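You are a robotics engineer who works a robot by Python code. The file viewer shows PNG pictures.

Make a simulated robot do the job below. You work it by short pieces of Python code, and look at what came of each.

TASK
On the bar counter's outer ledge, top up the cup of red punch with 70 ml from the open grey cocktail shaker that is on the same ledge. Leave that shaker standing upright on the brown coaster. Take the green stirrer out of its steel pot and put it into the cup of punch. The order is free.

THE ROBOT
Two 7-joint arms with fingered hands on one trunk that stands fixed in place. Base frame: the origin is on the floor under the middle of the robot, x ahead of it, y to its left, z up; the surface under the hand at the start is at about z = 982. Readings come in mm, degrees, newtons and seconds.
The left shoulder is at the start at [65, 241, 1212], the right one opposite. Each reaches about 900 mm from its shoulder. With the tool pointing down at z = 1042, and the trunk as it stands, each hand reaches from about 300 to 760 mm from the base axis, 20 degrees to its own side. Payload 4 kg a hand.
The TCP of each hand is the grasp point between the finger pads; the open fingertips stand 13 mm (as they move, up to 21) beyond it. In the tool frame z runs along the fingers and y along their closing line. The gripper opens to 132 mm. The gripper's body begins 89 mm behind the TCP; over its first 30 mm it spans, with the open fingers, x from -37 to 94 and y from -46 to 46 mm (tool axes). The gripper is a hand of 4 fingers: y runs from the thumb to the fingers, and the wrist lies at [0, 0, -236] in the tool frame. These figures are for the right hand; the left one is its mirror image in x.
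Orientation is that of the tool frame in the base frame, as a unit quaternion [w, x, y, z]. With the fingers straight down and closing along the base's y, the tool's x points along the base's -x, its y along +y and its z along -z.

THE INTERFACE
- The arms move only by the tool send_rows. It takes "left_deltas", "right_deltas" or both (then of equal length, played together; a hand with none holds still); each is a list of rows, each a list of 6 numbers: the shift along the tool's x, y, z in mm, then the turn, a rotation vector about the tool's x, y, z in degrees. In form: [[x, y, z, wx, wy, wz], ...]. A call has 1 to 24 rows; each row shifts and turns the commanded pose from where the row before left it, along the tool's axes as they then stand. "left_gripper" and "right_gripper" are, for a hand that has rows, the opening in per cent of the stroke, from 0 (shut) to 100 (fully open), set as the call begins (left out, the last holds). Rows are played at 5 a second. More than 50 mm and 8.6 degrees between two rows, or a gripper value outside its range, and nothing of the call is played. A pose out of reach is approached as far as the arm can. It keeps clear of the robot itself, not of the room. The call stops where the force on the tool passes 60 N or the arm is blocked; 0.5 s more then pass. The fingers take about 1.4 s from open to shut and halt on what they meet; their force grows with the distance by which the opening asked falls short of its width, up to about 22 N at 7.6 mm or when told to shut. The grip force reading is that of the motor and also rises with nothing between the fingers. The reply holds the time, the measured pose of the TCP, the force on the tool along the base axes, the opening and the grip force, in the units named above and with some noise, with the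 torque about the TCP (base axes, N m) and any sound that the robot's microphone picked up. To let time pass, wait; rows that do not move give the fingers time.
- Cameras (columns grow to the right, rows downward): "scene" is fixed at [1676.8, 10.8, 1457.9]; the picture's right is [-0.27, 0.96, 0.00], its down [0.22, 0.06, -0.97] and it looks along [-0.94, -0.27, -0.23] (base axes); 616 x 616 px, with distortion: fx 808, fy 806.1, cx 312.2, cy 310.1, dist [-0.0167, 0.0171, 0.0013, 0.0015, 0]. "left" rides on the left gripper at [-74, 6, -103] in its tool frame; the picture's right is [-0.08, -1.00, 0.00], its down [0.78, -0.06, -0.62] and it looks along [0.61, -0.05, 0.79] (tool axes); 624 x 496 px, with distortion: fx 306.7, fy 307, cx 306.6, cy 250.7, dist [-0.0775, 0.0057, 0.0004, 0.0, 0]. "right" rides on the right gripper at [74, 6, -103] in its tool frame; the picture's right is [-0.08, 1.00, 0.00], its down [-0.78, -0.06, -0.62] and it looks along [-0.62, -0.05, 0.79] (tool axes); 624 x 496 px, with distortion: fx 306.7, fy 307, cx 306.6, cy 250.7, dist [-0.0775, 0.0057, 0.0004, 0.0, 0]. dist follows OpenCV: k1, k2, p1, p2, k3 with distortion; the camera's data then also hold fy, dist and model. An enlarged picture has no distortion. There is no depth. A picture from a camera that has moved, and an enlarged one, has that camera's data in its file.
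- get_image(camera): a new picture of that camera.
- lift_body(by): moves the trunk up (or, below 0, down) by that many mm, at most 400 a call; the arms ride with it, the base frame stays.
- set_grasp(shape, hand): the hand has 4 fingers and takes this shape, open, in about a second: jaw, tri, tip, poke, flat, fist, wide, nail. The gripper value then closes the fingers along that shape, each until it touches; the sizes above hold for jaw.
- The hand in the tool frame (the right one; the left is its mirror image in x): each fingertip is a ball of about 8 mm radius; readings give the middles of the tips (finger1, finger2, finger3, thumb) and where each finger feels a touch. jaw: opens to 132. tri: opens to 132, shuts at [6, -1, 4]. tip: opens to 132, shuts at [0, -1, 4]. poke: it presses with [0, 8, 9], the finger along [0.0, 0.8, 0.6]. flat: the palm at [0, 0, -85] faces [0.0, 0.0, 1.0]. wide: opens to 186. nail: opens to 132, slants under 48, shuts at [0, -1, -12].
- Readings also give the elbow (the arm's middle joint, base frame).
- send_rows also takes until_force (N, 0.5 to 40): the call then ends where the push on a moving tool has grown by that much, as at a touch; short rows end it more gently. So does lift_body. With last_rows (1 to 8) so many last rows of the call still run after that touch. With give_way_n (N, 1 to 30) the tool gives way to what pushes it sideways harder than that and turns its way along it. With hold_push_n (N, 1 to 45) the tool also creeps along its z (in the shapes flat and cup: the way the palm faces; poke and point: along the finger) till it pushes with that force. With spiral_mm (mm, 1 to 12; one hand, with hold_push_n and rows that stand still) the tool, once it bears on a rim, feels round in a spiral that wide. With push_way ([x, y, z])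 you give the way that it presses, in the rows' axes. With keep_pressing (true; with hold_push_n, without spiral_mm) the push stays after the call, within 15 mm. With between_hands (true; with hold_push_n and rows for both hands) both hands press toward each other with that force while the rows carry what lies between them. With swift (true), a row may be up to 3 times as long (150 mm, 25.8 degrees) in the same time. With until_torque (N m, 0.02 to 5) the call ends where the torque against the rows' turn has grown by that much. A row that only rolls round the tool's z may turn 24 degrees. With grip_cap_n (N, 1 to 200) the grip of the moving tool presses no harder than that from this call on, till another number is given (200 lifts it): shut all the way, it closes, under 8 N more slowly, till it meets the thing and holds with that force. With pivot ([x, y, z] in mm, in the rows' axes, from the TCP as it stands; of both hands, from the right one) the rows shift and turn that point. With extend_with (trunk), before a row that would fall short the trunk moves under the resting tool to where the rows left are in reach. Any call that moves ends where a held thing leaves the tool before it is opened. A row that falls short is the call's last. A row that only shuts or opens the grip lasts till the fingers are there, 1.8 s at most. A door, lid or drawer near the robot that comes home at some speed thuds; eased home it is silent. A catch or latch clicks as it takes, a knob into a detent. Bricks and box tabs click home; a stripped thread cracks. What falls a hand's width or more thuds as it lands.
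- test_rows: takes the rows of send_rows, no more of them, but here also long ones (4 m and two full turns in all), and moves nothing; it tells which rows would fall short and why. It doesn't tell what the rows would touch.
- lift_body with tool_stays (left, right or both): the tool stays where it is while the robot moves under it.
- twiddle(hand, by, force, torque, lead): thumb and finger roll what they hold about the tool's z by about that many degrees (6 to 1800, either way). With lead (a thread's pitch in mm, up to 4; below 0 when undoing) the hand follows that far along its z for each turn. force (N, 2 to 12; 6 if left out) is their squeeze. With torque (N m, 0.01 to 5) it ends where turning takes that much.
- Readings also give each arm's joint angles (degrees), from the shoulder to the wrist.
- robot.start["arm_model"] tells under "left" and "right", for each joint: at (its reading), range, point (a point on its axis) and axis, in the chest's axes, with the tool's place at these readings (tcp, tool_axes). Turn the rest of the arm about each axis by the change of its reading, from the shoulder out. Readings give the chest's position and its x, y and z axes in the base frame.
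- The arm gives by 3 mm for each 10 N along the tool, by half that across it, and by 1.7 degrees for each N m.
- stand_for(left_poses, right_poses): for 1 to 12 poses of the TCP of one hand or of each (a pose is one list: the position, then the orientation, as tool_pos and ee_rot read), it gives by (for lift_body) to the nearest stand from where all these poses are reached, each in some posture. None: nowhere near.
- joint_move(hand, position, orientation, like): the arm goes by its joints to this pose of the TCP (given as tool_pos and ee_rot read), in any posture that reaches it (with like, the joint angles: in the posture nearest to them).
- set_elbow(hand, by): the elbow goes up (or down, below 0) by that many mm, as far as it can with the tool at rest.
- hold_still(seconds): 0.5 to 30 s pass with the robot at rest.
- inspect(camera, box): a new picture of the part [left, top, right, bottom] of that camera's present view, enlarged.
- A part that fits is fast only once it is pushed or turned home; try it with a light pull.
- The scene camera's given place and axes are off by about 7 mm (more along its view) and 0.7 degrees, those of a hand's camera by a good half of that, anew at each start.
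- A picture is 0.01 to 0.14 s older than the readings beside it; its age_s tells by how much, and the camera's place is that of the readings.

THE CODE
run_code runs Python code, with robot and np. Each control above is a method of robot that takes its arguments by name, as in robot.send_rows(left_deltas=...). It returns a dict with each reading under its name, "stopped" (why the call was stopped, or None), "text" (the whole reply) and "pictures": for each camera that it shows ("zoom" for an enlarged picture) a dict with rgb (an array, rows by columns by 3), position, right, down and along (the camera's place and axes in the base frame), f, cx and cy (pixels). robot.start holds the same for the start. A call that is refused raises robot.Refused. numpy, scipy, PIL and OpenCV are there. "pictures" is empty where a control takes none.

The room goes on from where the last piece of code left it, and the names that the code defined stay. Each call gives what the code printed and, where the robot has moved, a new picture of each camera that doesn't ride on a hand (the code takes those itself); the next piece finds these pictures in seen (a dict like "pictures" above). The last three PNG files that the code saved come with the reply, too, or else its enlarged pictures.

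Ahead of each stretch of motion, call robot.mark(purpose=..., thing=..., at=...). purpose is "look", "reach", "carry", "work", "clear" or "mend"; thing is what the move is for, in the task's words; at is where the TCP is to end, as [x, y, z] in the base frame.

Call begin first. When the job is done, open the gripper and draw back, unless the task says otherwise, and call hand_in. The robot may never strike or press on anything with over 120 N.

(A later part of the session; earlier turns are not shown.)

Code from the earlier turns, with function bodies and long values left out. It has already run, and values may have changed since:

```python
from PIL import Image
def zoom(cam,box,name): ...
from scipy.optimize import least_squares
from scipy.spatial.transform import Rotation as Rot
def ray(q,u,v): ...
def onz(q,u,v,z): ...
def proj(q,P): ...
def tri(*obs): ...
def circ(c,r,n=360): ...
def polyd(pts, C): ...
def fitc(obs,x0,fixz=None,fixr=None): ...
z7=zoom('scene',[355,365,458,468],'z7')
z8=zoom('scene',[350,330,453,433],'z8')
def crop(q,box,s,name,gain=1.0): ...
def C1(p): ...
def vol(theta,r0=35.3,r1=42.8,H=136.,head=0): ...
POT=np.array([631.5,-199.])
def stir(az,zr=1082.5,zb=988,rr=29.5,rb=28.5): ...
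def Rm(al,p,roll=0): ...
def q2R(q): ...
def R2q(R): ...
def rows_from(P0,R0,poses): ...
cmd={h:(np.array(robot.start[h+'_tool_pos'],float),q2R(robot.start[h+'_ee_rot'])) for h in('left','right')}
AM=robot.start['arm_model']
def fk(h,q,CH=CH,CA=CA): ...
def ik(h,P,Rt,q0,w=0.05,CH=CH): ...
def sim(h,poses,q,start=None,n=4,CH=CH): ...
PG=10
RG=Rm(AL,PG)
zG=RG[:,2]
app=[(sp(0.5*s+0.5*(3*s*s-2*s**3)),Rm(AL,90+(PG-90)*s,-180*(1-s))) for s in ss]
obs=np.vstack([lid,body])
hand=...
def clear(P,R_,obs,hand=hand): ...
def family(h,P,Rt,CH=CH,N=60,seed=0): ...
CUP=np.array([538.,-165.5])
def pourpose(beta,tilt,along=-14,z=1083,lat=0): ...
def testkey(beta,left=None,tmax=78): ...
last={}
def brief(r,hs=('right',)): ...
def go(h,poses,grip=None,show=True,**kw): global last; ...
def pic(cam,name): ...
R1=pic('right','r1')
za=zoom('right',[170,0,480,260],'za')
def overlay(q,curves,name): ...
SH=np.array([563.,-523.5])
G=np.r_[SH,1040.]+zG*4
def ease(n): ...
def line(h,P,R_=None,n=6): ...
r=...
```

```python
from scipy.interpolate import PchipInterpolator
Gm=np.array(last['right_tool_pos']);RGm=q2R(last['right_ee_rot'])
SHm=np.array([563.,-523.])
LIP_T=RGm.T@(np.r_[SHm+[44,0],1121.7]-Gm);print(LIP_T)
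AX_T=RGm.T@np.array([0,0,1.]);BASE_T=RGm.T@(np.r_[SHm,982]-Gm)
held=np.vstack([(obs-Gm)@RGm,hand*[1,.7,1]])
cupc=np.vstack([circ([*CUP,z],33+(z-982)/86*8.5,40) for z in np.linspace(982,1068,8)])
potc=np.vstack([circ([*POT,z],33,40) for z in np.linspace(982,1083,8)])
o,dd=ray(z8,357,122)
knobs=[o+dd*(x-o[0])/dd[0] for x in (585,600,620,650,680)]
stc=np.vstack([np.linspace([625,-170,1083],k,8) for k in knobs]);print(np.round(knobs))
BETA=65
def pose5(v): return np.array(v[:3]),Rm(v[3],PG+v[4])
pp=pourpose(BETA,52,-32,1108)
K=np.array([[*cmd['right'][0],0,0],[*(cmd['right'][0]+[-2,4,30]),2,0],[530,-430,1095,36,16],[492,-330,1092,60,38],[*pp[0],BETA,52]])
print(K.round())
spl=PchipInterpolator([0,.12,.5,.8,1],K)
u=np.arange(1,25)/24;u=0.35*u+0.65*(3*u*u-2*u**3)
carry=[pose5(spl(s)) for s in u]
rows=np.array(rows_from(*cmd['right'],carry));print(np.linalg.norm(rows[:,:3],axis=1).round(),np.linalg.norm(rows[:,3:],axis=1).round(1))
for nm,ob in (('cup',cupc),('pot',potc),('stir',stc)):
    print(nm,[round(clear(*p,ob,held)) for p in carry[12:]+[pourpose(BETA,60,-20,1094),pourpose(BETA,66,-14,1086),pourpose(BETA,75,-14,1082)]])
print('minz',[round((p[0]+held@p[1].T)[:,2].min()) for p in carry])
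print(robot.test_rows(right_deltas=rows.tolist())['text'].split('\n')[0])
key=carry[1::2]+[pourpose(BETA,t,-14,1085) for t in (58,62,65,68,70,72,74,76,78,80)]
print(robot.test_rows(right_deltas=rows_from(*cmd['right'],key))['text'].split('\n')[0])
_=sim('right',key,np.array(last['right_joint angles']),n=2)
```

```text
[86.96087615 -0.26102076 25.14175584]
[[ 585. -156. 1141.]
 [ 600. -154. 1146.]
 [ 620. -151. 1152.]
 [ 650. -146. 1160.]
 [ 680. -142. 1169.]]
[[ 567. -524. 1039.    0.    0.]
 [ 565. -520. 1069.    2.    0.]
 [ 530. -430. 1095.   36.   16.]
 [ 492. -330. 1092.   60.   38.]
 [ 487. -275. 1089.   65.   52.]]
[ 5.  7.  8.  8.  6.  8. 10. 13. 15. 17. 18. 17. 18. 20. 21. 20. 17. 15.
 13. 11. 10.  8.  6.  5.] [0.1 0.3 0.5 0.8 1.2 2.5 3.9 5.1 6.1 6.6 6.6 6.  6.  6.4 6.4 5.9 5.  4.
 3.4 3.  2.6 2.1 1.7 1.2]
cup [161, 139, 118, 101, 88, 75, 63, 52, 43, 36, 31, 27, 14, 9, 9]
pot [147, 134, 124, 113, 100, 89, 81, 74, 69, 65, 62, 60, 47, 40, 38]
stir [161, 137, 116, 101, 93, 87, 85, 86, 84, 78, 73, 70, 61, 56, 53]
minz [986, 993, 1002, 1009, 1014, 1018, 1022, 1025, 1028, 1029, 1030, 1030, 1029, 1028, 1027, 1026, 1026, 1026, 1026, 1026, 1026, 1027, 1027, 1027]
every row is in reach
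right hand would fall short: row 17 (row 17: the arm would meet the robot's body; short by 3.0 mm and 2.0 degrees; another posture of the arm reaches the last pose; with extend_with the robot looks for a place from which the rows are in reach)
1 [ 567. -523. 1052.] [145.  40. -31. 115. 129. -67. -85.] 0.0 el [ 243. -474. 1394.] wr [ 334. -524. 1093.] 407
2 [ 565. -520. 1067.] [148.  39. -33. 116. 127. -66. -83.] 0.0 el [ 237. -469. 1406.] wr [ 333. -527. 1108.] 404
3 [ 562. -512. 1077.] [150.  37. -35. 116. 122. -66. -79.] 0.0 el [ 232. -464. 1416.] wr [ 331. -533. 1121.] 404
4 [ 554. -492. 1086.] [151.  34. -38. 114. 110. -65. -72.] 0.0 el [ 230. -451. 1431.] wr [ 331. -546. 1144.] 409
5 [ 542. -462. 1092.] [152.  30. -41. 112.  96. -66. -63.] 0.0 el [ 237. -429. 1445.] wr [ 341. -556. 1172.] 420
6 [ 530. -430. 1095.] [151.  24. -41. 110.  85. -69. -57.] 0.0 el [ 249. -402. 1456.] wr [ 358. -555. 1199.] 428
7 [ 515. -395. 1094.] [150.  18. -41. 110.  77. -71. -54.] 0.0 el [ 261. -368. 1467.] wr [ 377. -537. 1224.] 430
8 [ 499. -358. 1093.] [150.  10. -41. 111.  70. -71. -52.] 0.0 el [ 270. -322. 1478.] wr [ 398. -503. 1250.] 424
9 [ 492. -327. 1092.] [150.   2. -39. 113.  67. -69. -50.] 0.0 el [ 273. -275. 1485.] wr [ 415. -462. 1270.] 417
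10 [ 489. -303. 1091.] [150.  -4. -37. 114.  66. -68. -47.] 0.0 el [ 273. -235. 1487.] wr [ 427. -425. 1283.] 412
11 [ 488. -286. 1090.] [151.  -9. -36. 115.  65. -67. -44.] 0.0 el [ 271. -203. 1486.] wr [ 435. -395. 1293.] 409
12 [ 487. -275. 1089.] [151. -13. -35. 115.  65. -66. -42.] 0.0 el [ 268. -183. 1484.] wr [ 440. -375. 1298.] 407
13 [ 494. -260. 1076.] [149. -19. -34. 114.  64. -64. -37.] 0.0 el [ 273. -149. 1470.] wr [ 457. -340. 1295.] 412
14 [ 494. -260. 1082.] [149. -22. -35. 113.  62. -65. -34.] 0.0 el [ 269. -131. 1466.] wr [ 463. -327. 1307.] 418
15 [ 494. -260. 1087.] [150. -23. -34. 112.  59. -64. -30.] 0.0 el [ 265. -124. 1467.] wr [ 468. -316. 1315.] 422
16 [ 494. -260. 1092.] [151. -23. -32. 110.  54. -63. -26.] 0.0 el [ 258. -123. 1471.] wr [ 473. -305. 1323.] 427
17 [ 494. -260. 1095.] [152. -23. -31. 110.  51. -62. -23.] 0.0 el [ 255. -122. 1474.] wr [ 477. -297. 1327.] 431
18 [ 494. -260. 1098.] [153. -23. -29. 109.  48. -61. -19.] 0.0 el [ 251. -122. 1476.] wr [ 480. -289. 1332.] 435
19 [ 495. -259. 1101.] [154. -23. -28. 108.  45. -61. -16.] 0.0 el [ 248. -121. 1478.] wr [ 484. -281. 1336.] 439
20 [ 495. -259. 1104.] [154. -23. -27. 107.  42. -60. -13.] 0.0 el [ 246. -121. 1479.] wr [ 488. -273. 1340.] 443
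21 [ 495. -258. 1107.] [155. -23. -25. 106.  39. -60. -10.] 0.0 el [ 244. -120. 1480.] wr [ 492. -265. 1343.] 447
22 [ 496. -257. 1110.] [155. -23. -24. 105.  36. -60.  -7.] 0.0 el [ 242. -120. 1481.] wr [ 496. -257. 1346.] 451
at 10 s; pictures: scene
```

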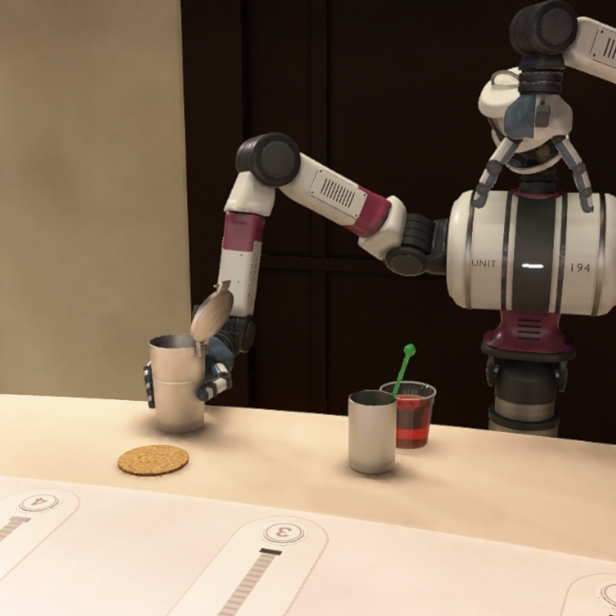

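```python
def ik_el(h,P,Rt,q0,zel):
    rg=np.array(AM[h]['range']);q=np.array(q0,float)
    z0=fk(h,q)[2][3][2]
    for zt in np.linspace(z0,zel,16)[1:]:
        qq=q.copy()
        def f(x):
            p,r,pp=fk(h,x)
            return np.r_[p-P,np.degrees(Rot.from_matrix(r.T@Rt).as_rotvec())*4,pp[3][2]-zt,0.02*(x-qq)]
        q=least_squares(f,np.clip(q,rg[:,0]+.01,rg[:,1]-.01),bounds=(rg[:,0],rg[:,1])).x
    return q
def simq(h,poses,q,n=3):
    P0,R0=fk(h,q)[:2];out=[]
    for P,Rt in poses:
        rv=Rot.from_matrix(R0.T@Rt).as_rotvec()
        for s in np.arange(1,n+1)/n:
            q,e=ik(h,P0+(np.array(P)-P0)*s,R0@Rot.from_rotvec(rv*s).as_matrix(),q)
        P0,R0=np.array(P,float),Rt;out.append((q.round(),fk(h,q)[2][3].round(),round(e,1)))
    return out
qn=np.array(last['right_joint angles'])
for dz in (-60,-100,-140,-180,-220):
    q=ik_el('right',*cmd['right'],qn,1383+dz);print('dz',dz,q.round(),fk('right',q)[2][3].round())
    o=simq('right',key,q)
    for i in (3,5,7,11,19):print('   ',o[i])
def mkcarry(B):
    pp=pourpose(B,52,-32,1108)
    K=np.array([[*cmd['right'][0],0,0],[*(cmd['right'][0]+[-2,4,30]),2,0],[(565+pp[0][0])/2,-430,1095,B*.55,16],[pp[0][0]+5,-335,1092,B*.92,38],[*pp[0],B,52]])
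    spl=PchipInterpolator([0,.12,.5,.8,1],K)
    return [pose5(spl(s)) for s in u]
for B in (70,75,80,85,90):
    c=mkcarry(B);k=c[1::2]+[pourpose(B,t,-14,1085) for t in (58,62,65,68,70,72,74,76,78,80,82,84)]
    print(B,robot.test_rows(right_deltas=rows_from(*cmd['right'],k))['text'].split('\n')[0],[round(min(clear(*p,ob,held) for p in k[6:22])) for ob in (potc,stc)])
```

```text
dz -60 [ 165.   66.  -27.  114.  125.  -44. -107.] [ 132. -561. 1323.]
    (array([170.,  53., -34., 114., 101., -41., -80.]), array([ 134., -527., 1393.]), np.float64(0.0))
    (array([163.,  38., -34., 110.,  71., -50., -52.]), array([ 178., -469., 1446.]), np.float64(0.0))
    (array([159.,  22., -31., 111.,  56., -56., -44.]), array([ 217., -388., 1485.]), np.float64(0.0))
    (array([158.,  -1., -24., 115.,  51., -53., -33.]), array([ 238., -250., 1510.]), np.float64(0.0))
    (array([154., -23., -26., 107.,  42., -60., -13.]), array([ 246., -122., 1480.]), np.float64(0.0))
dz -100 [ 170.   74.  -27.  113.  125.  -39. -115.] [ 111. -575. 1287.]
    (array([170.,  53., -34., 114., 101., -41., -80.]), array([ 134., -527., 1393.]), np.float64(0.0))
    (array([163.,  38., -34., 110.,  71., -50., -52.]), array([ 178., -469., 1446.]), np.float64(0.0))
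    (array([159.,  22., -31., 111.,  56., -56., -44.]), array([ 217., -388., 1485.]), np.float64(0.0))
    (array([158.,  -1., -24., 115.,  51., -53., -33.]), array([ 238., -250., 1510.]), np.float64(0.0))
    (array([154., -23., -26., 107.,  42., -60., -13.]), array([ 246., -122., 1480.]), np.float64(0.0))
dz -140 [ 170.   80.  -23.  112.  127.  -37. -122.] [ 104. -582. 1251.]
    (array([170.,  53., -34., 114., 101., -41., -80.]), array([ 134., -527., 1393.]), np.float64(0.0))
    (array([163.,  38., -34., 110.,  71., -50., -52.]), array([ 178., -469., 1446.]), np.float64(0.0))
    (array([159.,  22., -31., 111.,  56., -56., -44.]), array([ 217., -388., 1485.]), np.float64(0.0))
    (array([158.,  -1., -24., 115.,  51., -53., -33.]), array([ 238., -250., 1510.]), np.float64(0.0))
    (array([154., -23., -26., 107.,  42., -60., -13.]), array([ 246., -122., 1480.]), np.float64(0.0))
dz -180 [ 170.   87.  -18.  111.  131.  -34. -132.] [  95. -585. 1213.]
    (array([170.,  53., -34., 114., 101., -41., -80.]), array([ 134., -527., 1393.]), np.float64(0.0))
    (array([163.,  38., -34., 110.,  71., -50., -52.]), array([ 178., -469., 1446.]), np.float64(0.0))
    (array([159.,  22., -31., 111.,  56., -56., -44.]), array([ 217., -388., 1485.]), np.float64(0.0))
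    (array([158.,  -1., -24., 115.,  51., -53., -33.]), array([ 238., -250., 1510.]), np.float64(0.0))
    (array([154., -23., -26., 107.,  42., -60., -13.]), array([ 246., -122., 1480.]), np.float64(0.0))
dz -220 [ 126.  102.   40.  114.  155.  -17. -165.] [  32. -582. 1163.]
    (array([  79.,  102.,   90.,  114.,  164.,    1., -167.]), array([  25., -584., 1222.]), np.float64(0.1))
    (array([  58.,  100.,  118.,  110.,  144.,   29., -148.]), array([  45., -585., 1245.]), np.float64(0.0))
    (array([  59.,   91.,  130.,  111.,  123.,   57., -132.]), array([  92., -586., 1217.]), np.float64(0.0))
    (array([  73.,   69.,  130.,  115.,  102.,   85., -110.]), array([ 205., -555., 1181.]), np.float64(0.0))
    (array([ 87.,  51., 120., 107.,  95., 111., -99.]), array([ 302., -492., 1202.]), np.float64(0.0))
70 every row is in reach [37, 46]
75 every row is in reach [35, 42]
80 right hand would fall short: row 24 (row 24: the arm would meet the robot's body; short by 3.0 mm and 2.0 degrees; another posture of the arm reaches the last pose; with extend_with the robot looks for a place from which the rows are in reach) [32, 37]
85 right hand would fall short: row 24 (row 24: the arm would meet the robot's body; short by 3.0 mm and 2.0 degrees; another posture of the arm reaches the last pose; with extend_with the robot looks for a place from which the rows are in reach) [28, 33]
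90 every row is in reach [25, 29]
at 10 s; pictures: scene
```

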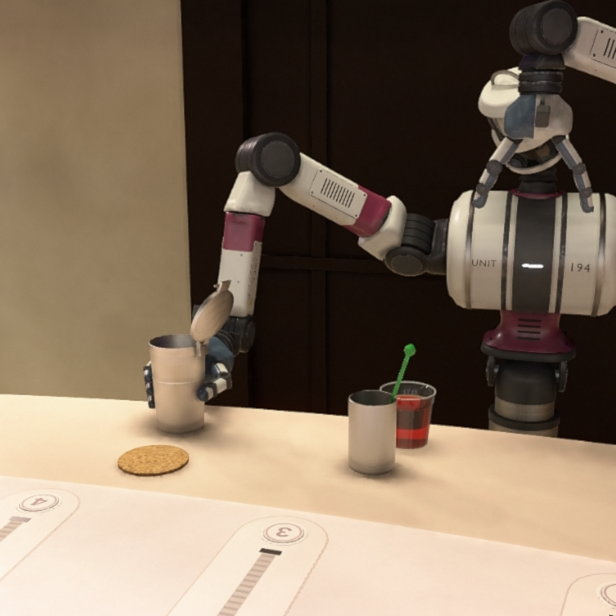

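```python
BETA=80
carry=mkcarry(BETA)
rows=np.array(rows_from(*cmd['right'],carry));print(np.linalg.norm(rows[:,:3],axis=1).max(),np.linalg.norm(rows[:,3:],axis=1).max())
assert np.linalg.norm(rows[:,3:],axis=1).max()<8.6
robot.mark(purpose='carry',thing='grey cocktail shaker',at=carry[-1][0].tolist())
r=go('right',carry);print(r['right_fingertips'],r.get('right_touch'))
R4=pic('right','r4');L4=pic('left','l4')
zc=zoom('scene',[260,270,480,490],'zc')
```

```text
18.336364975511476 7.967016494741742
t 15.4 stopped None
right [517.8, -284.2, 1089.7] err [0.5 0.1 0.3] [ 0.18 -0.1  -0.06] F [-0.6, 1.2, -3.4] M [-0.04, -0.01, -0.02] open 69.5 21.8 q [146.0, -6.6, -33.0, 101.4, 55.4, -71.0, -45.9] el [294.8, -218.3, 1469.0]
[[22.3, 43.6, 5.7], [0.3, 43.6, 4.5], [-23.2, 42.7, 5.5], [0.0, -44.0, 3.2]] [[23.4, 38.7, 4.3], [-0.1, 38.3, 4.0], [-23.6, 38.5, 4.0], [0.4, -38.6, -4.3]]
zc (616, 616, 3) {'position': array([1676.8,   10.8, 1457.9]), 'right': array([-0.2732,  0.962 ,  0.    ]), 'down': array([ 0.2203,  0.0626, -0.9734]), 'along': array([-0.9364, -0.2659, -0.2291]), 'f': 2256.3, 'cx': 146.7, 'cy': 112.3, 'age_s': 0.024}
at 15 s; pictures: scene, r4.png, l4.png, zc.png
```

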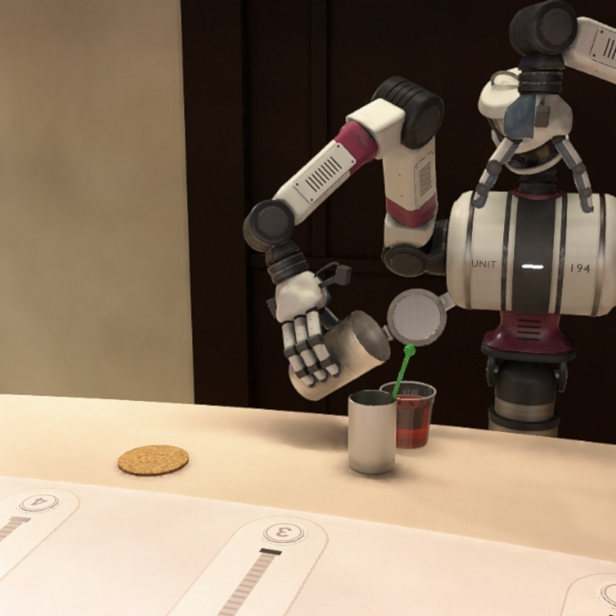

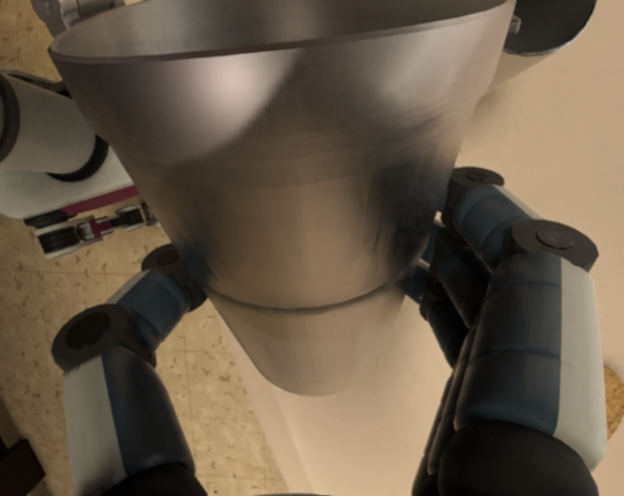

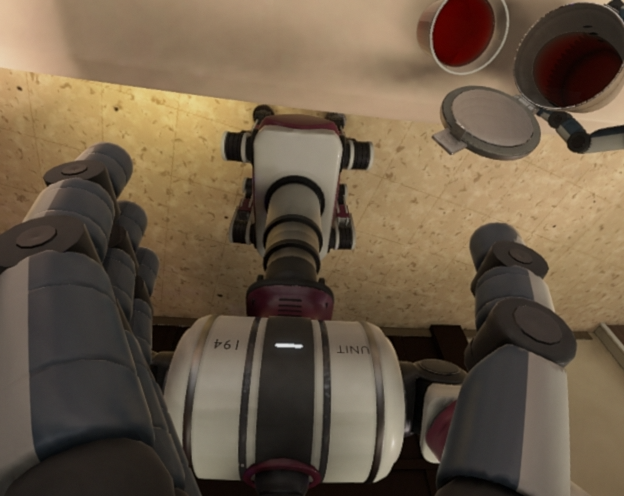

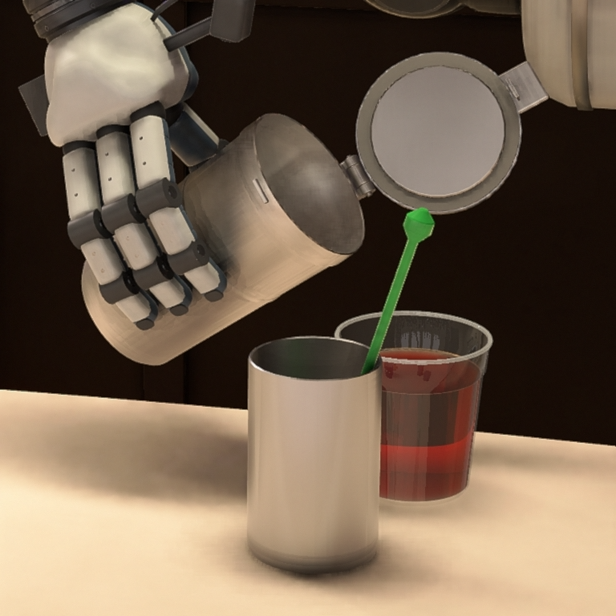

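```python
def shaker_curves(r):
    P=np.array(r['right_tool_pos']);R_=q2R(r['right_ee_rot'])
    T=lambda C:(C-Gm)@RGm@R_.T+P
    return [T(circ([*SHm,1121.7],44,120)),T(circ([*SHm,982],36.5,90))],T
zl=zoom('left',[410,0,624,170],'zl')
cv,T=shaker_curves(last)
overlay(zl,cv[:1]+[circ([*CUP,1067],40.5,90)],'zlo')
overlay(zc,cv+[circ([*CUP,1067],40.5,90)],'zco')
zl2=zoom('left',[504,0,624,120],'zl2')
crop(zl2,(0,0,624,497),1,'zl2g',2.0)
import os
for f in ('zlo','zco','zl2g'): Image.open(f+'.png').save(f+'_.png')
```

```text
zl (497, 624, 3) {'position': array([ 534.5,    1.6, 1444.9]), 'right': array([ 7.570e-02, -9.971e-01, -3.000e-04]), 'down': array([-0.7852, -0.0597,  0.6165]), 'along': array([-0.6147, -0.0464, -0.7874]), 'f': 705.8, 'cx': -241.7, 'cy': 684.3, 'age_s': 0.017}
zl2 (497, 624, 3) {'position': array([ 534.5,    1.6, 1444.9]), 'right': array([ 7.570e-02, -9.971e-01, -3.000e-04]), 'down': array([-0.7852, -0.0597,  0.6165]), 'along': array([-0.6147, -0.0464, -0.7874]), 'f': 953.5, 'cx': -549.6, 'cy': 923.7, 'age_s': 0.017}
at 15 s; pictures: zlo_.png, zco_.png, zl2g_.png
```

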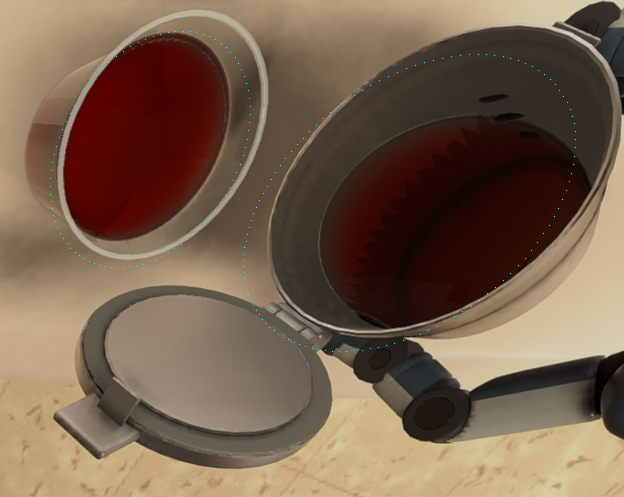

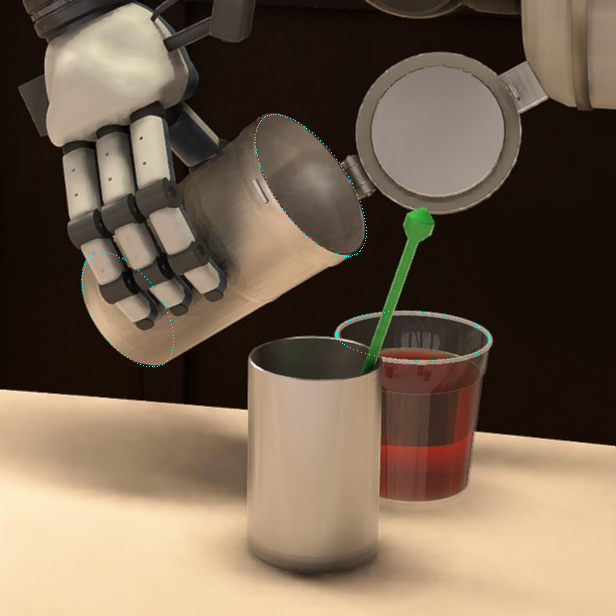

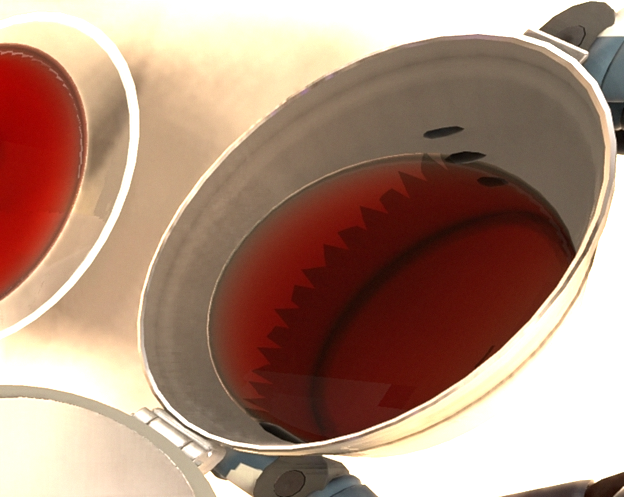

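```python
def fit_shift(q,pts,C):
    f=lambda x: polyd(np.array(pts,float),proj(q,C+x))
    best=None
    for x0 in ([0,0,0],[5,-8,0],[5,-5,5]):
        s=least_squares(f,np.array(x0,float)+.1)
        if best is None or s.cost<best.cost:best=s
    return best.x,np.sqrt(np.mean(best.fun**2))
rimp=[(141,340),(152,275),(200,190),(280,108),(380,55),(470,37),(560,55),(605,110),(610,190),(572,280),(490,370),(400,422),(300,447),(215,437),(160,398)]
sh,e=fit_shift(zl2,rimp,T(circ([*SHm,1121.7],43.7,240)));print(sh,e)
def wet(q,pts,r,sh,r0=35.3,r1=42.8):
    P=np.array(r['right_tool_pos']);R_=q2R(r['right_ee_rot'])
    B=P+R_@BASE_T+sh;ax=R_@AX_T;lip=P+R_@LIP_T+sh
    out=[]
    for p in pts:
        o,d=ray(q,*p);s=np.linspace(250,600,3500);X=o+s[:,None]*d-B
        h=X@ax;rad=np.linalg.norm(X-h[:,None]*ax,axis=1);ins=rad<r0+(r1-r0)*(h-4)/136
        i=np.where(ins)[0][-1];out.append((B+X[i])[2]-lip[2])
    return np.array(out),np.degrees(np.arccos(ax[2]))
w,tl=wet(zl2,[(209,320),(216,285),(240,240),(290,198),(350,167),(410,154),(215,365),(240,405),(540,205)],last,sh);print(w.round(1),tl)
print('V',vol(tl,head=np.median(w)-0.9))
cs,e=fit_shift(zl,[(62,185),(68,130),(100,70),(150,27),(200,13),(245,33),(265,90),(250,160),(205,222),(150,252),(105,255),(72,225)],circ([*CUP,1067],40.5,240));print(cs,e)
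pl=[pourpose(BETA,t,np.interp(t,[52,64],[-32,-13]),np.interp(t,[52,62,68,75],[1108,1091,1085,1082])) for t in list(np.arange(54,70,2))+list(np.arange(70,82,.75))]
print(len(pl),robot.test_rows(right_deltas=rows_from(*cmd['right'],pl))['text'].split('\n')[0])
```

```text
[ 6.75542082 -5.09231829  3.95842987] 1.6023456760609345
[-24.5 -24.  -23.2 -24.2 -23.3 -22.5 -24.8 -25.4 -31.4] 51.98643846248317
V 176.48167311646543
[ 4.81923336 -1.99047946  3.50352193] 1.0219269262236235
24 every row is in reach
at 15 s; pictures: scene
```

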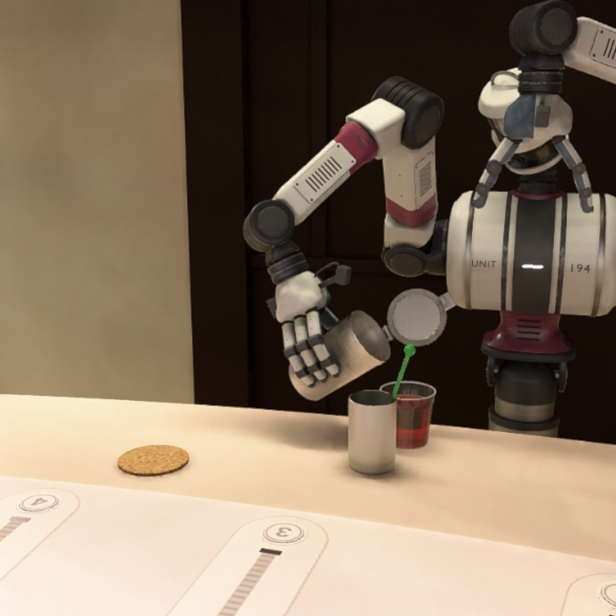

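```python
from scipy.ndimage import map_coordinates,gaussian_filter
CS=np.array([540.,-164.5])   # cup's middle as the scene camera sees it
def rcup(z): return 36.3+(z-1048)*0.0714
def dV(z): 
    r0,r1=36.3,rcup(z);return np.pi*(z-1048)*(r0*r0+r0*r1+r1*r1)/3/1000
def level(q,show=False):
    g=gaussian_filter(q['rgb'].astype(float),(0.7,0.7,0));zs=np.arange(1045,1068,0.1)
    out=[]
    for a0,a1 in ((140,185),(5,50)):
        t=np.radians(np.linspace(a0,a1,40));prof=[]
        for z in zs:
            uv=proj(q,np.stack([CS[0]+rcup(z)*np.cos(t),CS[1]+rcup(z)*np.sin(t),np.full(40,z)],1))
            prof.append([np.median(map_coordinates(g[...,c],[uv[:,1],uv[:,0]],order=1)) for c in range(3)])
        out.append(np.array(prof))
    b,f=out
    db=-np.gradient(b[:,0]-b[:,2]);db[zs>1066]=0
    rf=f[:,0]-0.5*(np.roll(f[:,0],6)+np.roll(f[:,0],-6));rf[(zs>1064)|(zs<1046)]=0
    return zs[db.argmax()],zs[rf.argmax()],out,zs
print(level(z7)[:2])
def zq(cam,box): return robot.inspect(camera=cam,box=box)['pictures']['zoom']
CB=[355,358,458,461]
print(level(zq('scene',CB))[:2])
def pp_(t): return pourpose(BETA,t,np.interp(t,[52,64],[-32,-11.5]),np.interp(t,[52,62,68,75],[1108,1091,1085,1082.5]),lat=1)
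ts=[52.7,54.2,56.2,58.4,60.6,62.6,64.3,65.6,66.7,67.6,68.3,68.9,69.5,70,70.5]
robot.mark(purpose='work',thing='pour 70 ml from the shaker into the cup of red punch',at=pp_(74)[0].tolist())
r=go('right',[pp_(t) for t in ts])
qs=[]
for i in range(3):
    q=zq('scene',CB);lv=level(q);qs.append(q);print(i,lv[:2],dV(lv[0]),dV(lv[1]))
    if i==0: ql=zq('left',[410,0,624,170])
Image.fromarray(qs[0]['rgb']).save('p0.png');Image.fromarray(qs[-1]['rgb']).save('p1.png');Image.fromarray(ql['rgb']).save('pl.png')
```

```text
(np.float64(1047.9999999999973), np.float64(1047.7999999999975))
(np.float64(1047.9999999999973), np.float64(1047.7999999999975))
t 18.7 stopped None
right [519.0, -265.6, 1095.0] err [-0.7 -0.4  0.4] [ 0.18 -0.09  0.06] F [0.3, 0.0, -4.1] M [-0.03, -0.06, 0.03] open 69.5 22.3 q [152.0, -12.4, -22.3, 101.1, 37.0, -59.2, -25.1] el [266.3, -179.6, 1484.4]
0 (np.float64(1048.299999999997), np.float64(1062.9999999999836)) 1.2426265310820324 63.94474563452511
1 (np.float64(1051.1999999999944), np.float64(1051.499999999994)) 13.330418263101725 14.588732096922145
2 (np.float64(1052.599999999993), np.float64(1052.0999999999935)) 19.215181751127496 17.10978781815295
at 20 s; pictures: scene, p0.png, p1.png, pl.png
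```

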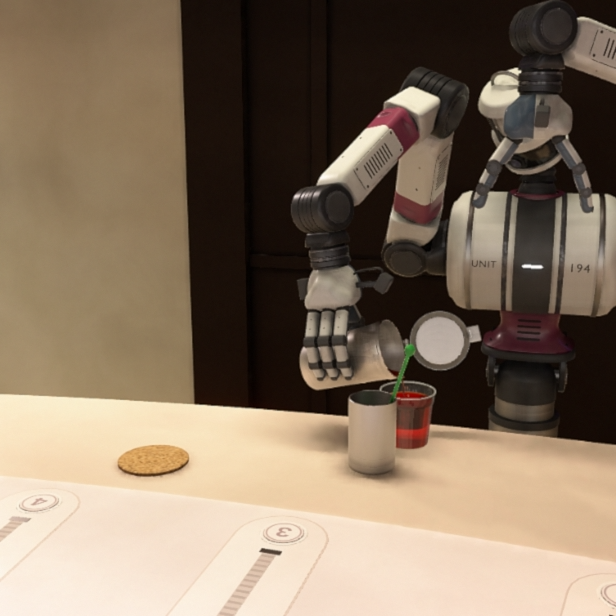

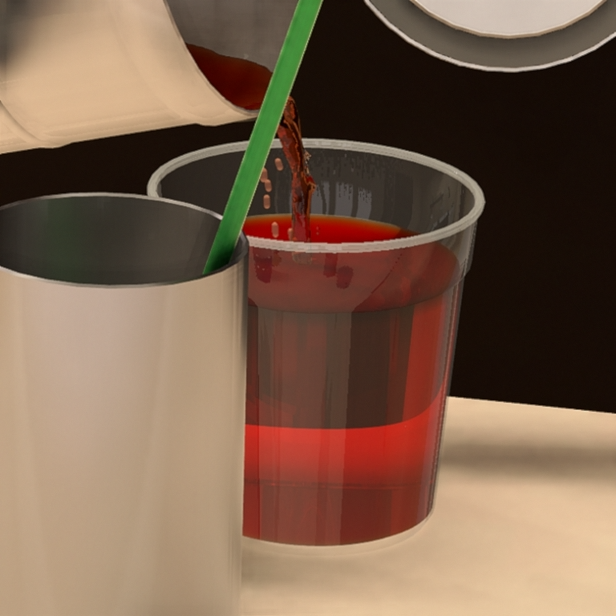

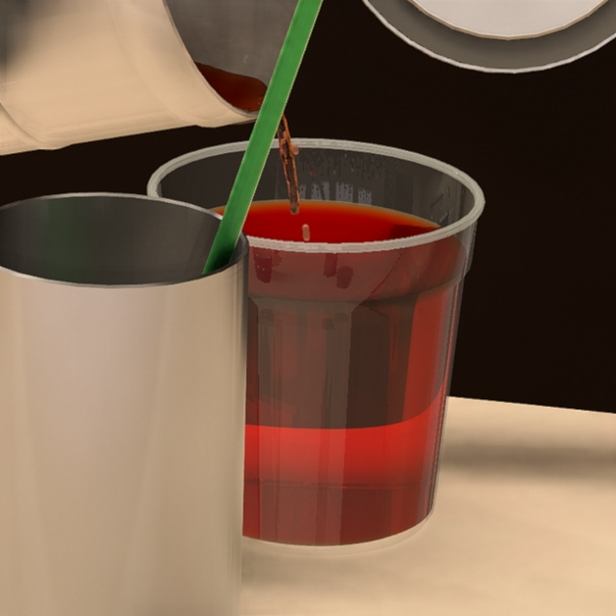

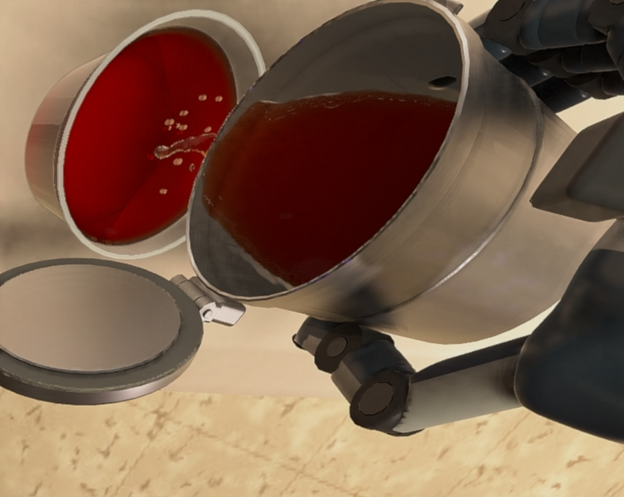

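```python
q=zq('scene',CB);lv=level(q);print('before',lv[:2],dV(lv[0]),dV(lv[1]))
if dV(lv[0])<28:
    r=go('right',[pp_(t) for t in np.linspace(70.5,73,8)[1:]])
    qs=[]
    for i in range(6):
        rr=robot.inspect(camera='scene',box=CB);q=rr['pictures']['zoom'];lv=level(q);qs.append(q);print(i,np.round(lv[:2],1),round(dV(lv[0]),1),round(dV(lv[1]),1))
    Image.fromarray(qs[0]['rgb']).save('p0.png');Image.fromarray(qs[-1]['rgb']).save('p1.png')
```

```text
before (np.float64(1053.1999999999925), np.float64(1051.3999999999942)) 21.747077458912536 14.169130225070521
t 25.8 stopped None
right [520.2, -264.8, 1098.2] err [ 0.4 -0.1  0.6] [0.25 0.02 0.09] F [0.5, -0.1, -3.9] M [-0.04, 0.0, 0.01] open 69.5 22.4 q [152.6, -13.3, -21.6, 100.8, 34.5, -58.9, -22.6] el [265.0, -173.0, 1482.4]
0 [1056.7 1056.8] 36.6 37.1
1 [1057.5 1054.2] 40.1 26.0
2 [1059.1 1059.7] 47.0 49.6
3 [1060.  1060.7] 50.9 53.9
4 [1060.3 1048.5] 52.2 2.1
5 [1060.6 1048.6] 53.5 2.5
at 30 s; pictures: scene, p0.png, p1.png
```

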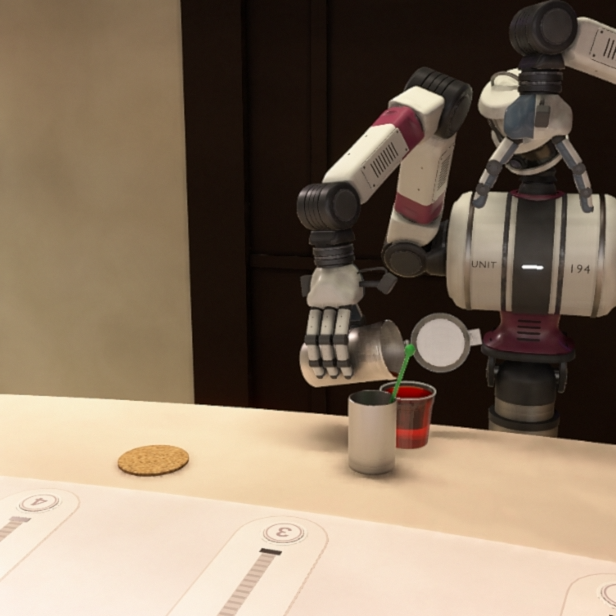

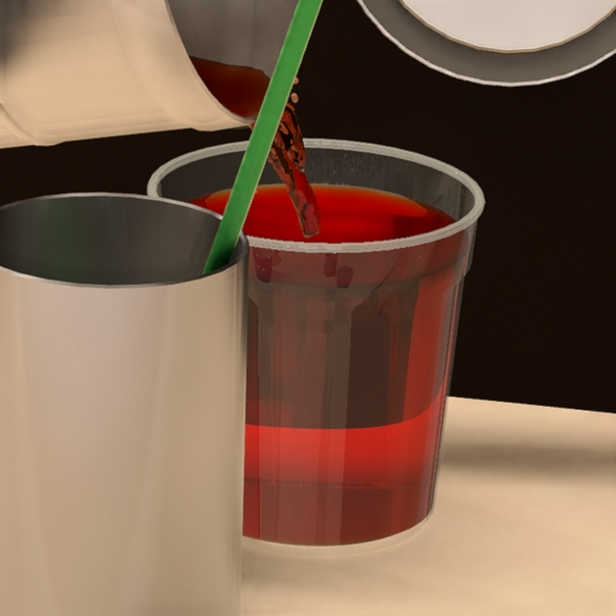

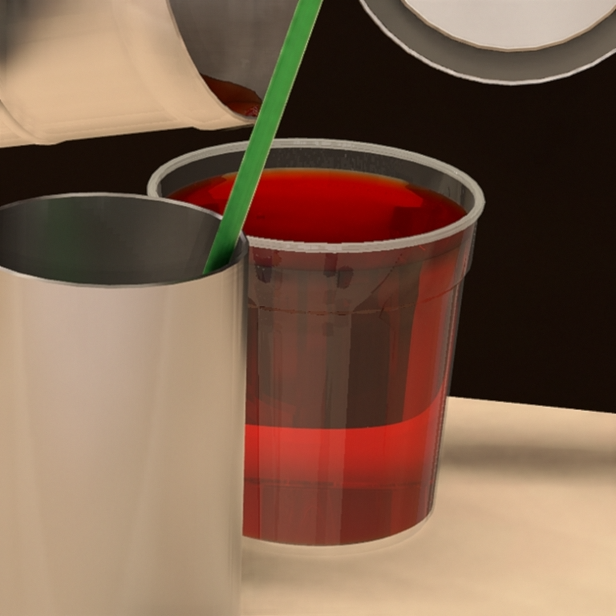

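```python
q2=zq('scene',CB);lv=level(q2);print(lv[:2],dV(lv[0]))
crop(q2,(240,120,500,340),4,'c3',1.3)
overlay(q2,[circ([*CS,lv[0]],rcup(lv[0]),120)],'tmp');Image.open('tmp.png').crop((240,120,500,340)).resize((1040,880),Image.BICUBIC).save('c4.png')
ql=zq('left',[410,0,540,104]);Image.fromarray(ql['rgb']).save('pl.png')
```

```text
(np.float64(1061.0999999999854), np.float64(1060.8999999999855)) 55.63867861129498
at 32 s; pictures: tmp.png, c4.png, pl.png
```

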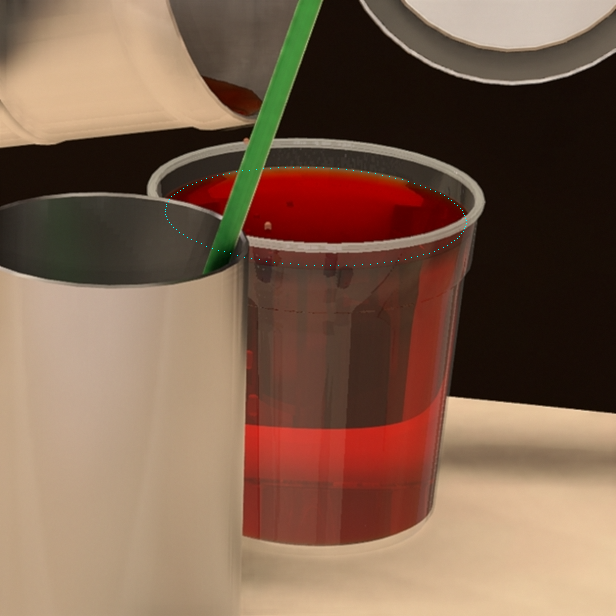

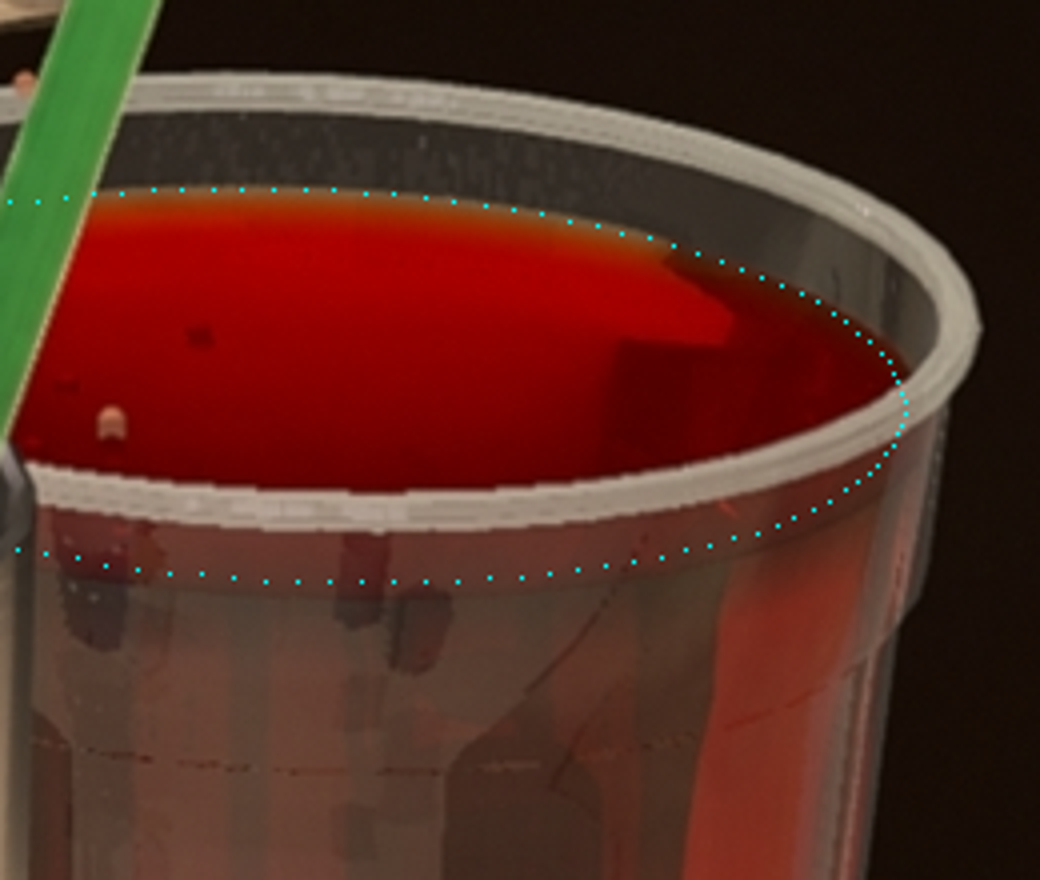

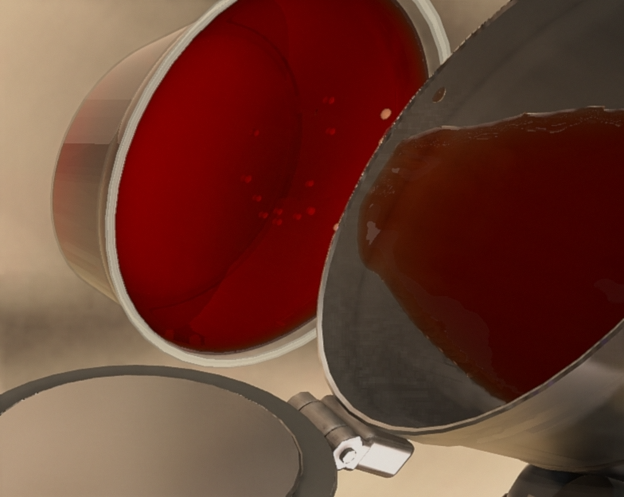

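```python
q=zq('scene',CB);lv=level(q);print('before',lv[:2],dV(lv[0]))
need=68.8-dV(lv[0]);dt=need/11.3;print(need,dt)
r=go('right',[pp_(t) for t in np.linspace(73,73+dt,5)[1:]])
tcur=73+dt
qs=[];done=False
for i in range(7):
    q=zq('scene',CB);lv=level(q);qs.append(q);print(i,np.round(lv[:2],1),round(dV(lv[0]),1))
    if lv[0]>=1064.0 and i>=1: done=True;break
if done:
    r=go('right',[pp_(t) for t in (tcur-.7,tcur-2,tcur-3.7,tcur-5.5,tcur-7,tcur-8)]);tcur-=8
Image.fromarray(qs[0]['rgb']).save('p0.png');Image.fromarray(qs[-1]['rgb']).save('p1.png')
```

```text
before (np.float64(1061.0999999999854), np.float64(1061.1999999999853)) 55.63867861129498
13.16132138870502 1.164718706965046
t 33.4 stopped None
right [519.7, -263.3, 1098.4] err [-0.1  1.1 -0.6] [ 0.1  -0.07  0.01] F [0.0, -0.2, -4.0] M [-0.03, 0.01, -0.02] open 69.5 22.1 q [152.7, -14.3, -21.7, 100.9, 34.1, -58.8, -21.9] el [261.3, -165.7, 1486.6]
0 [1061.1 1048.2] 55.6
1 [1061.2 1048.2] 56.1
2 [1061.7 1053.3] 58.3
3 [1061.6 1061.4] 57.8
4 [1061.8 1062.2] 58.7
5 [1062.4 1062.5] 61.3
6 [1062.6 1063.2] 62.2
at 34 s; pictures: scene, p0.png, p1.png
```

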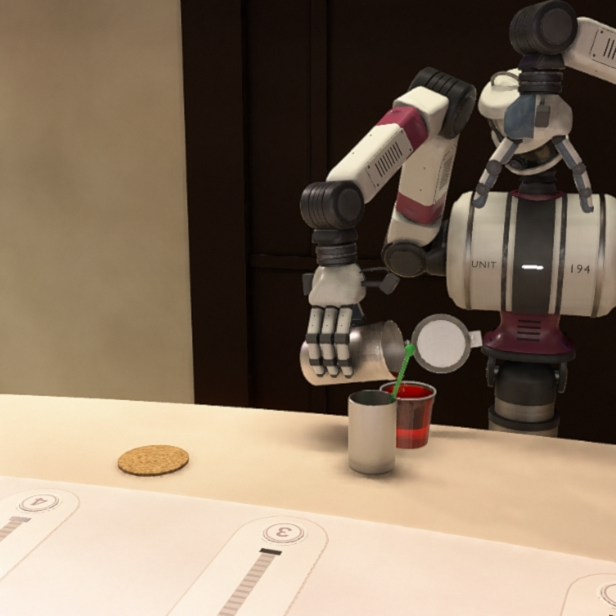

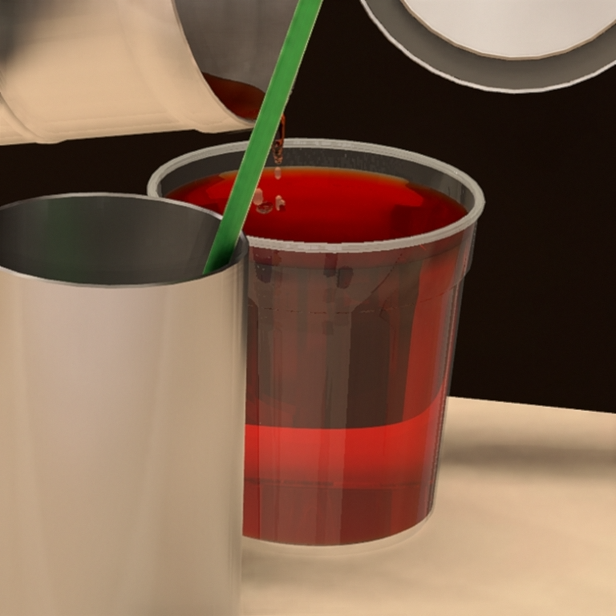

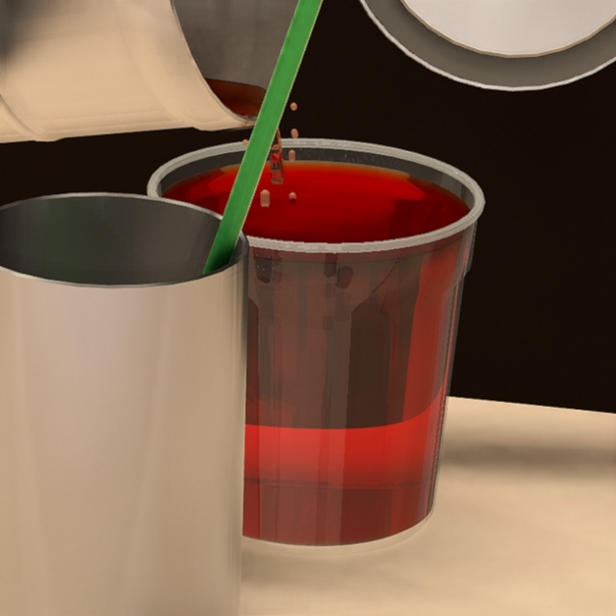

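```python
done=False
for i in range(4):
    q=zq('scene',CB);lv=level(q);print(i,np.round(lv[:2],1),round(dV(lv[0]),1))
    if lv[0]>=1063.9: done=True;break
    r=robot.hold_still(seconds=0.7)
Image.fromarray(q['rgb']).save('p0.png')
if done:
    r=go('right',[pp_(t) for t in (tcur-.7,tcur-2,tcur-3.7,tcur-5.5,tcur-7,tcur-8)]);tcur-=8
    q=zq('scene',CB);lv=level(q);print('after',np.round(lv[:2],1),round(dV(lv[0]),1));Image.fromarray(q['rgb']).save('p1.png')
```

```text
0 [1064.5 1053.9] 70.5
t 39.7 stopped None
right [519.2, -264.6, 1090.8] err [-0.4  1.2  0.3] [-0.08 -0.33 -0.02] F [-0.3, -0.1, -3.0] M [-0.05, -0.06, 0.01] open 69.5 22.3 q [152.8, -7.4, -20.2, 101.9, 36.5, -57.5, -26.3] el [265.7, -206.6, 1492.3]
after [1064.3 1058.4] 69.7
at 40 s; pictures: scene, p0.png, p1.png
```

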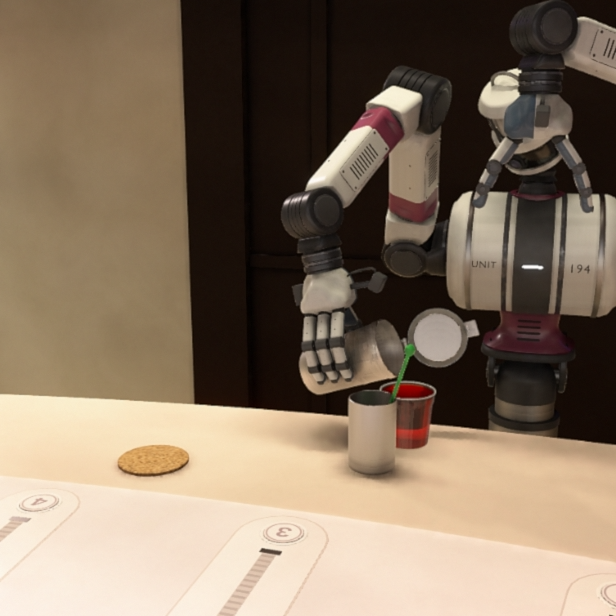

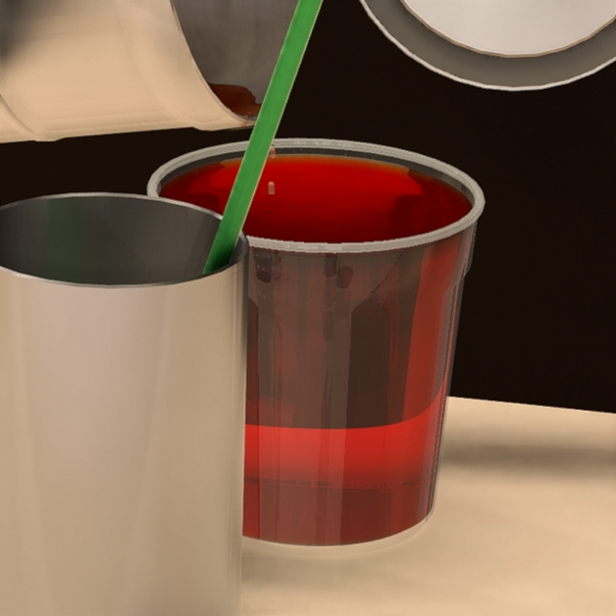

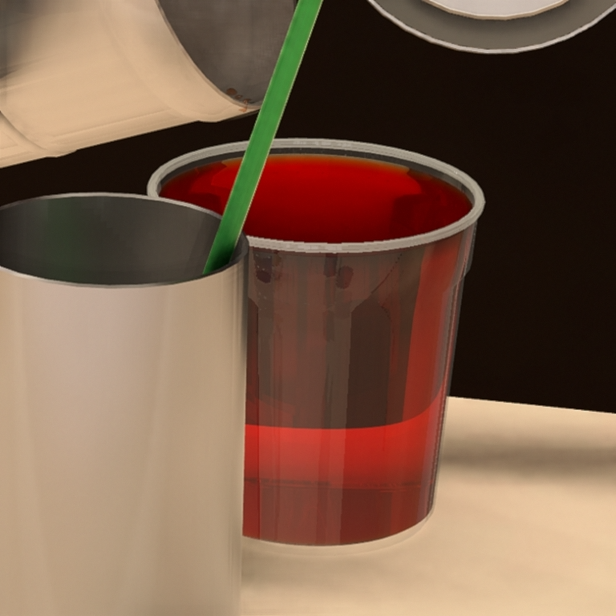

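```python
COA=np.array([703.5,-500.5]);YF=12
RF=Rot.from_euler('z',YF,degrees=True).as_matrix()@RG
PF=np.r_[COA,986.5]-RF@BASE_T;print(PF)
p52=pourpose(BETA,52,-34,1108)[0]
K=np.array([[*cmd['right'][0],BETA,tcur],[*(p52+[2,-4,3]),BETA-1,52],[560,-385,1098,60,24],[655,-470,1085,28,4],[*(PF+[0,0,14]),YF,0]])
spl=PchipInterpolator([0,.2,.5,.78,1],K)
back=[pose5(spl(s)) for s in u]
rows=np.array(rows_from(*cmd['right'],back));print(np.linalg.norm(rows[:,:3],axis=1).round(),np.linalg.norm(rows[:,3:],axis=1).round(1))
for nm,ob in (('cup',cupc),('pot',potc),('stir',stc)):
    print(nm,[round(clear(*p,ob,held)) for p in back[:16]])
print('minz',[round((p[0]+held@p[1].T)[:,2].min()) for p in back])
tt=robot.test_rows(right_deltas=rows.tolist())['text'].split('\n')[0];print(tt)
if tt.startswith('every') and np.linalg.norm(rows[:,3:],axis=1).max()<8.6:
    robot.mark(purpose='carry',thing='grey cocktail shaker to the brown coaster',at=PF.tolist())
    r=go('right',back)
    R5=pic('right','r5');zd=zoom('scene',[70,300,270,500],'zd')
```

```text
[ 708.12451805 -500.19725116 1044.78397872]
[ 1.  2.  3.  4.  6.  7.  9. 14. 18. 21. 22. 21. 23. 27. 27. 25. 21. 16.
 14. 12. 10.  8.  7.  5.] [1.1 1.6 2.  2.4 2.9 3.3 3.9 5.  6.  6.7 6.9 6.7 7.1 8.  8.1 7.3 5.9 4.3
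 3.7 3.1 2.5 2.  1.5 1. ]
cup [8, 10, 14, 18, 24, 31, 40, 54, 73, 94, 113, 134, 157, 179, 195, 213]
pot [35, 36, 38, 40, 44, 49, 54, 62, 71, 85, 102, 119, 131, 146, 165, 178]
stir [43, 45, 47, 51, 55, 62, 70, 81, 81, 85, 100, 121, 145, 173, 200, 223]
minz [1036, 1035, 1034, 1033, 1032, 1031, 1030, 1029, 1029, 1030, 1031, 1031, 1031, 1031, 1029, 1027, 1025, 1022, 1019, 1015, 1010, 1006, 1003, 1000]
every row is in reach
t 45.7 stopped None
right [709.7, -499.8, 1058.8] err [1.6 0.4 0. ] [-0.08  0.11  0.24] F [-0.7, -0.8, -3.0] M [-0.03, -0.01, 0.01] open 68.7 21.5 q [130.5, 55.3, 7.2, 84.5, 102.6, -35.6, -74.0] el [242.9, -521.6, 1307.0]
zd (616, 616, 3) {'position': array([1676.8,   10.8, 1457.9]), 'right': array([-0.2732,  0.962 ,  0.    ]), 'down': array([ 0.2203,  0.0626, -0.9734]), 'along': array([-0.9364, -0.2659, -0.2291]), 'f': 2478.1, 'cx': 745.2, 'cy': 31.3, 'age_s': 0.05}
at 46 s; pictures: scene, r5.png, zd.png
```

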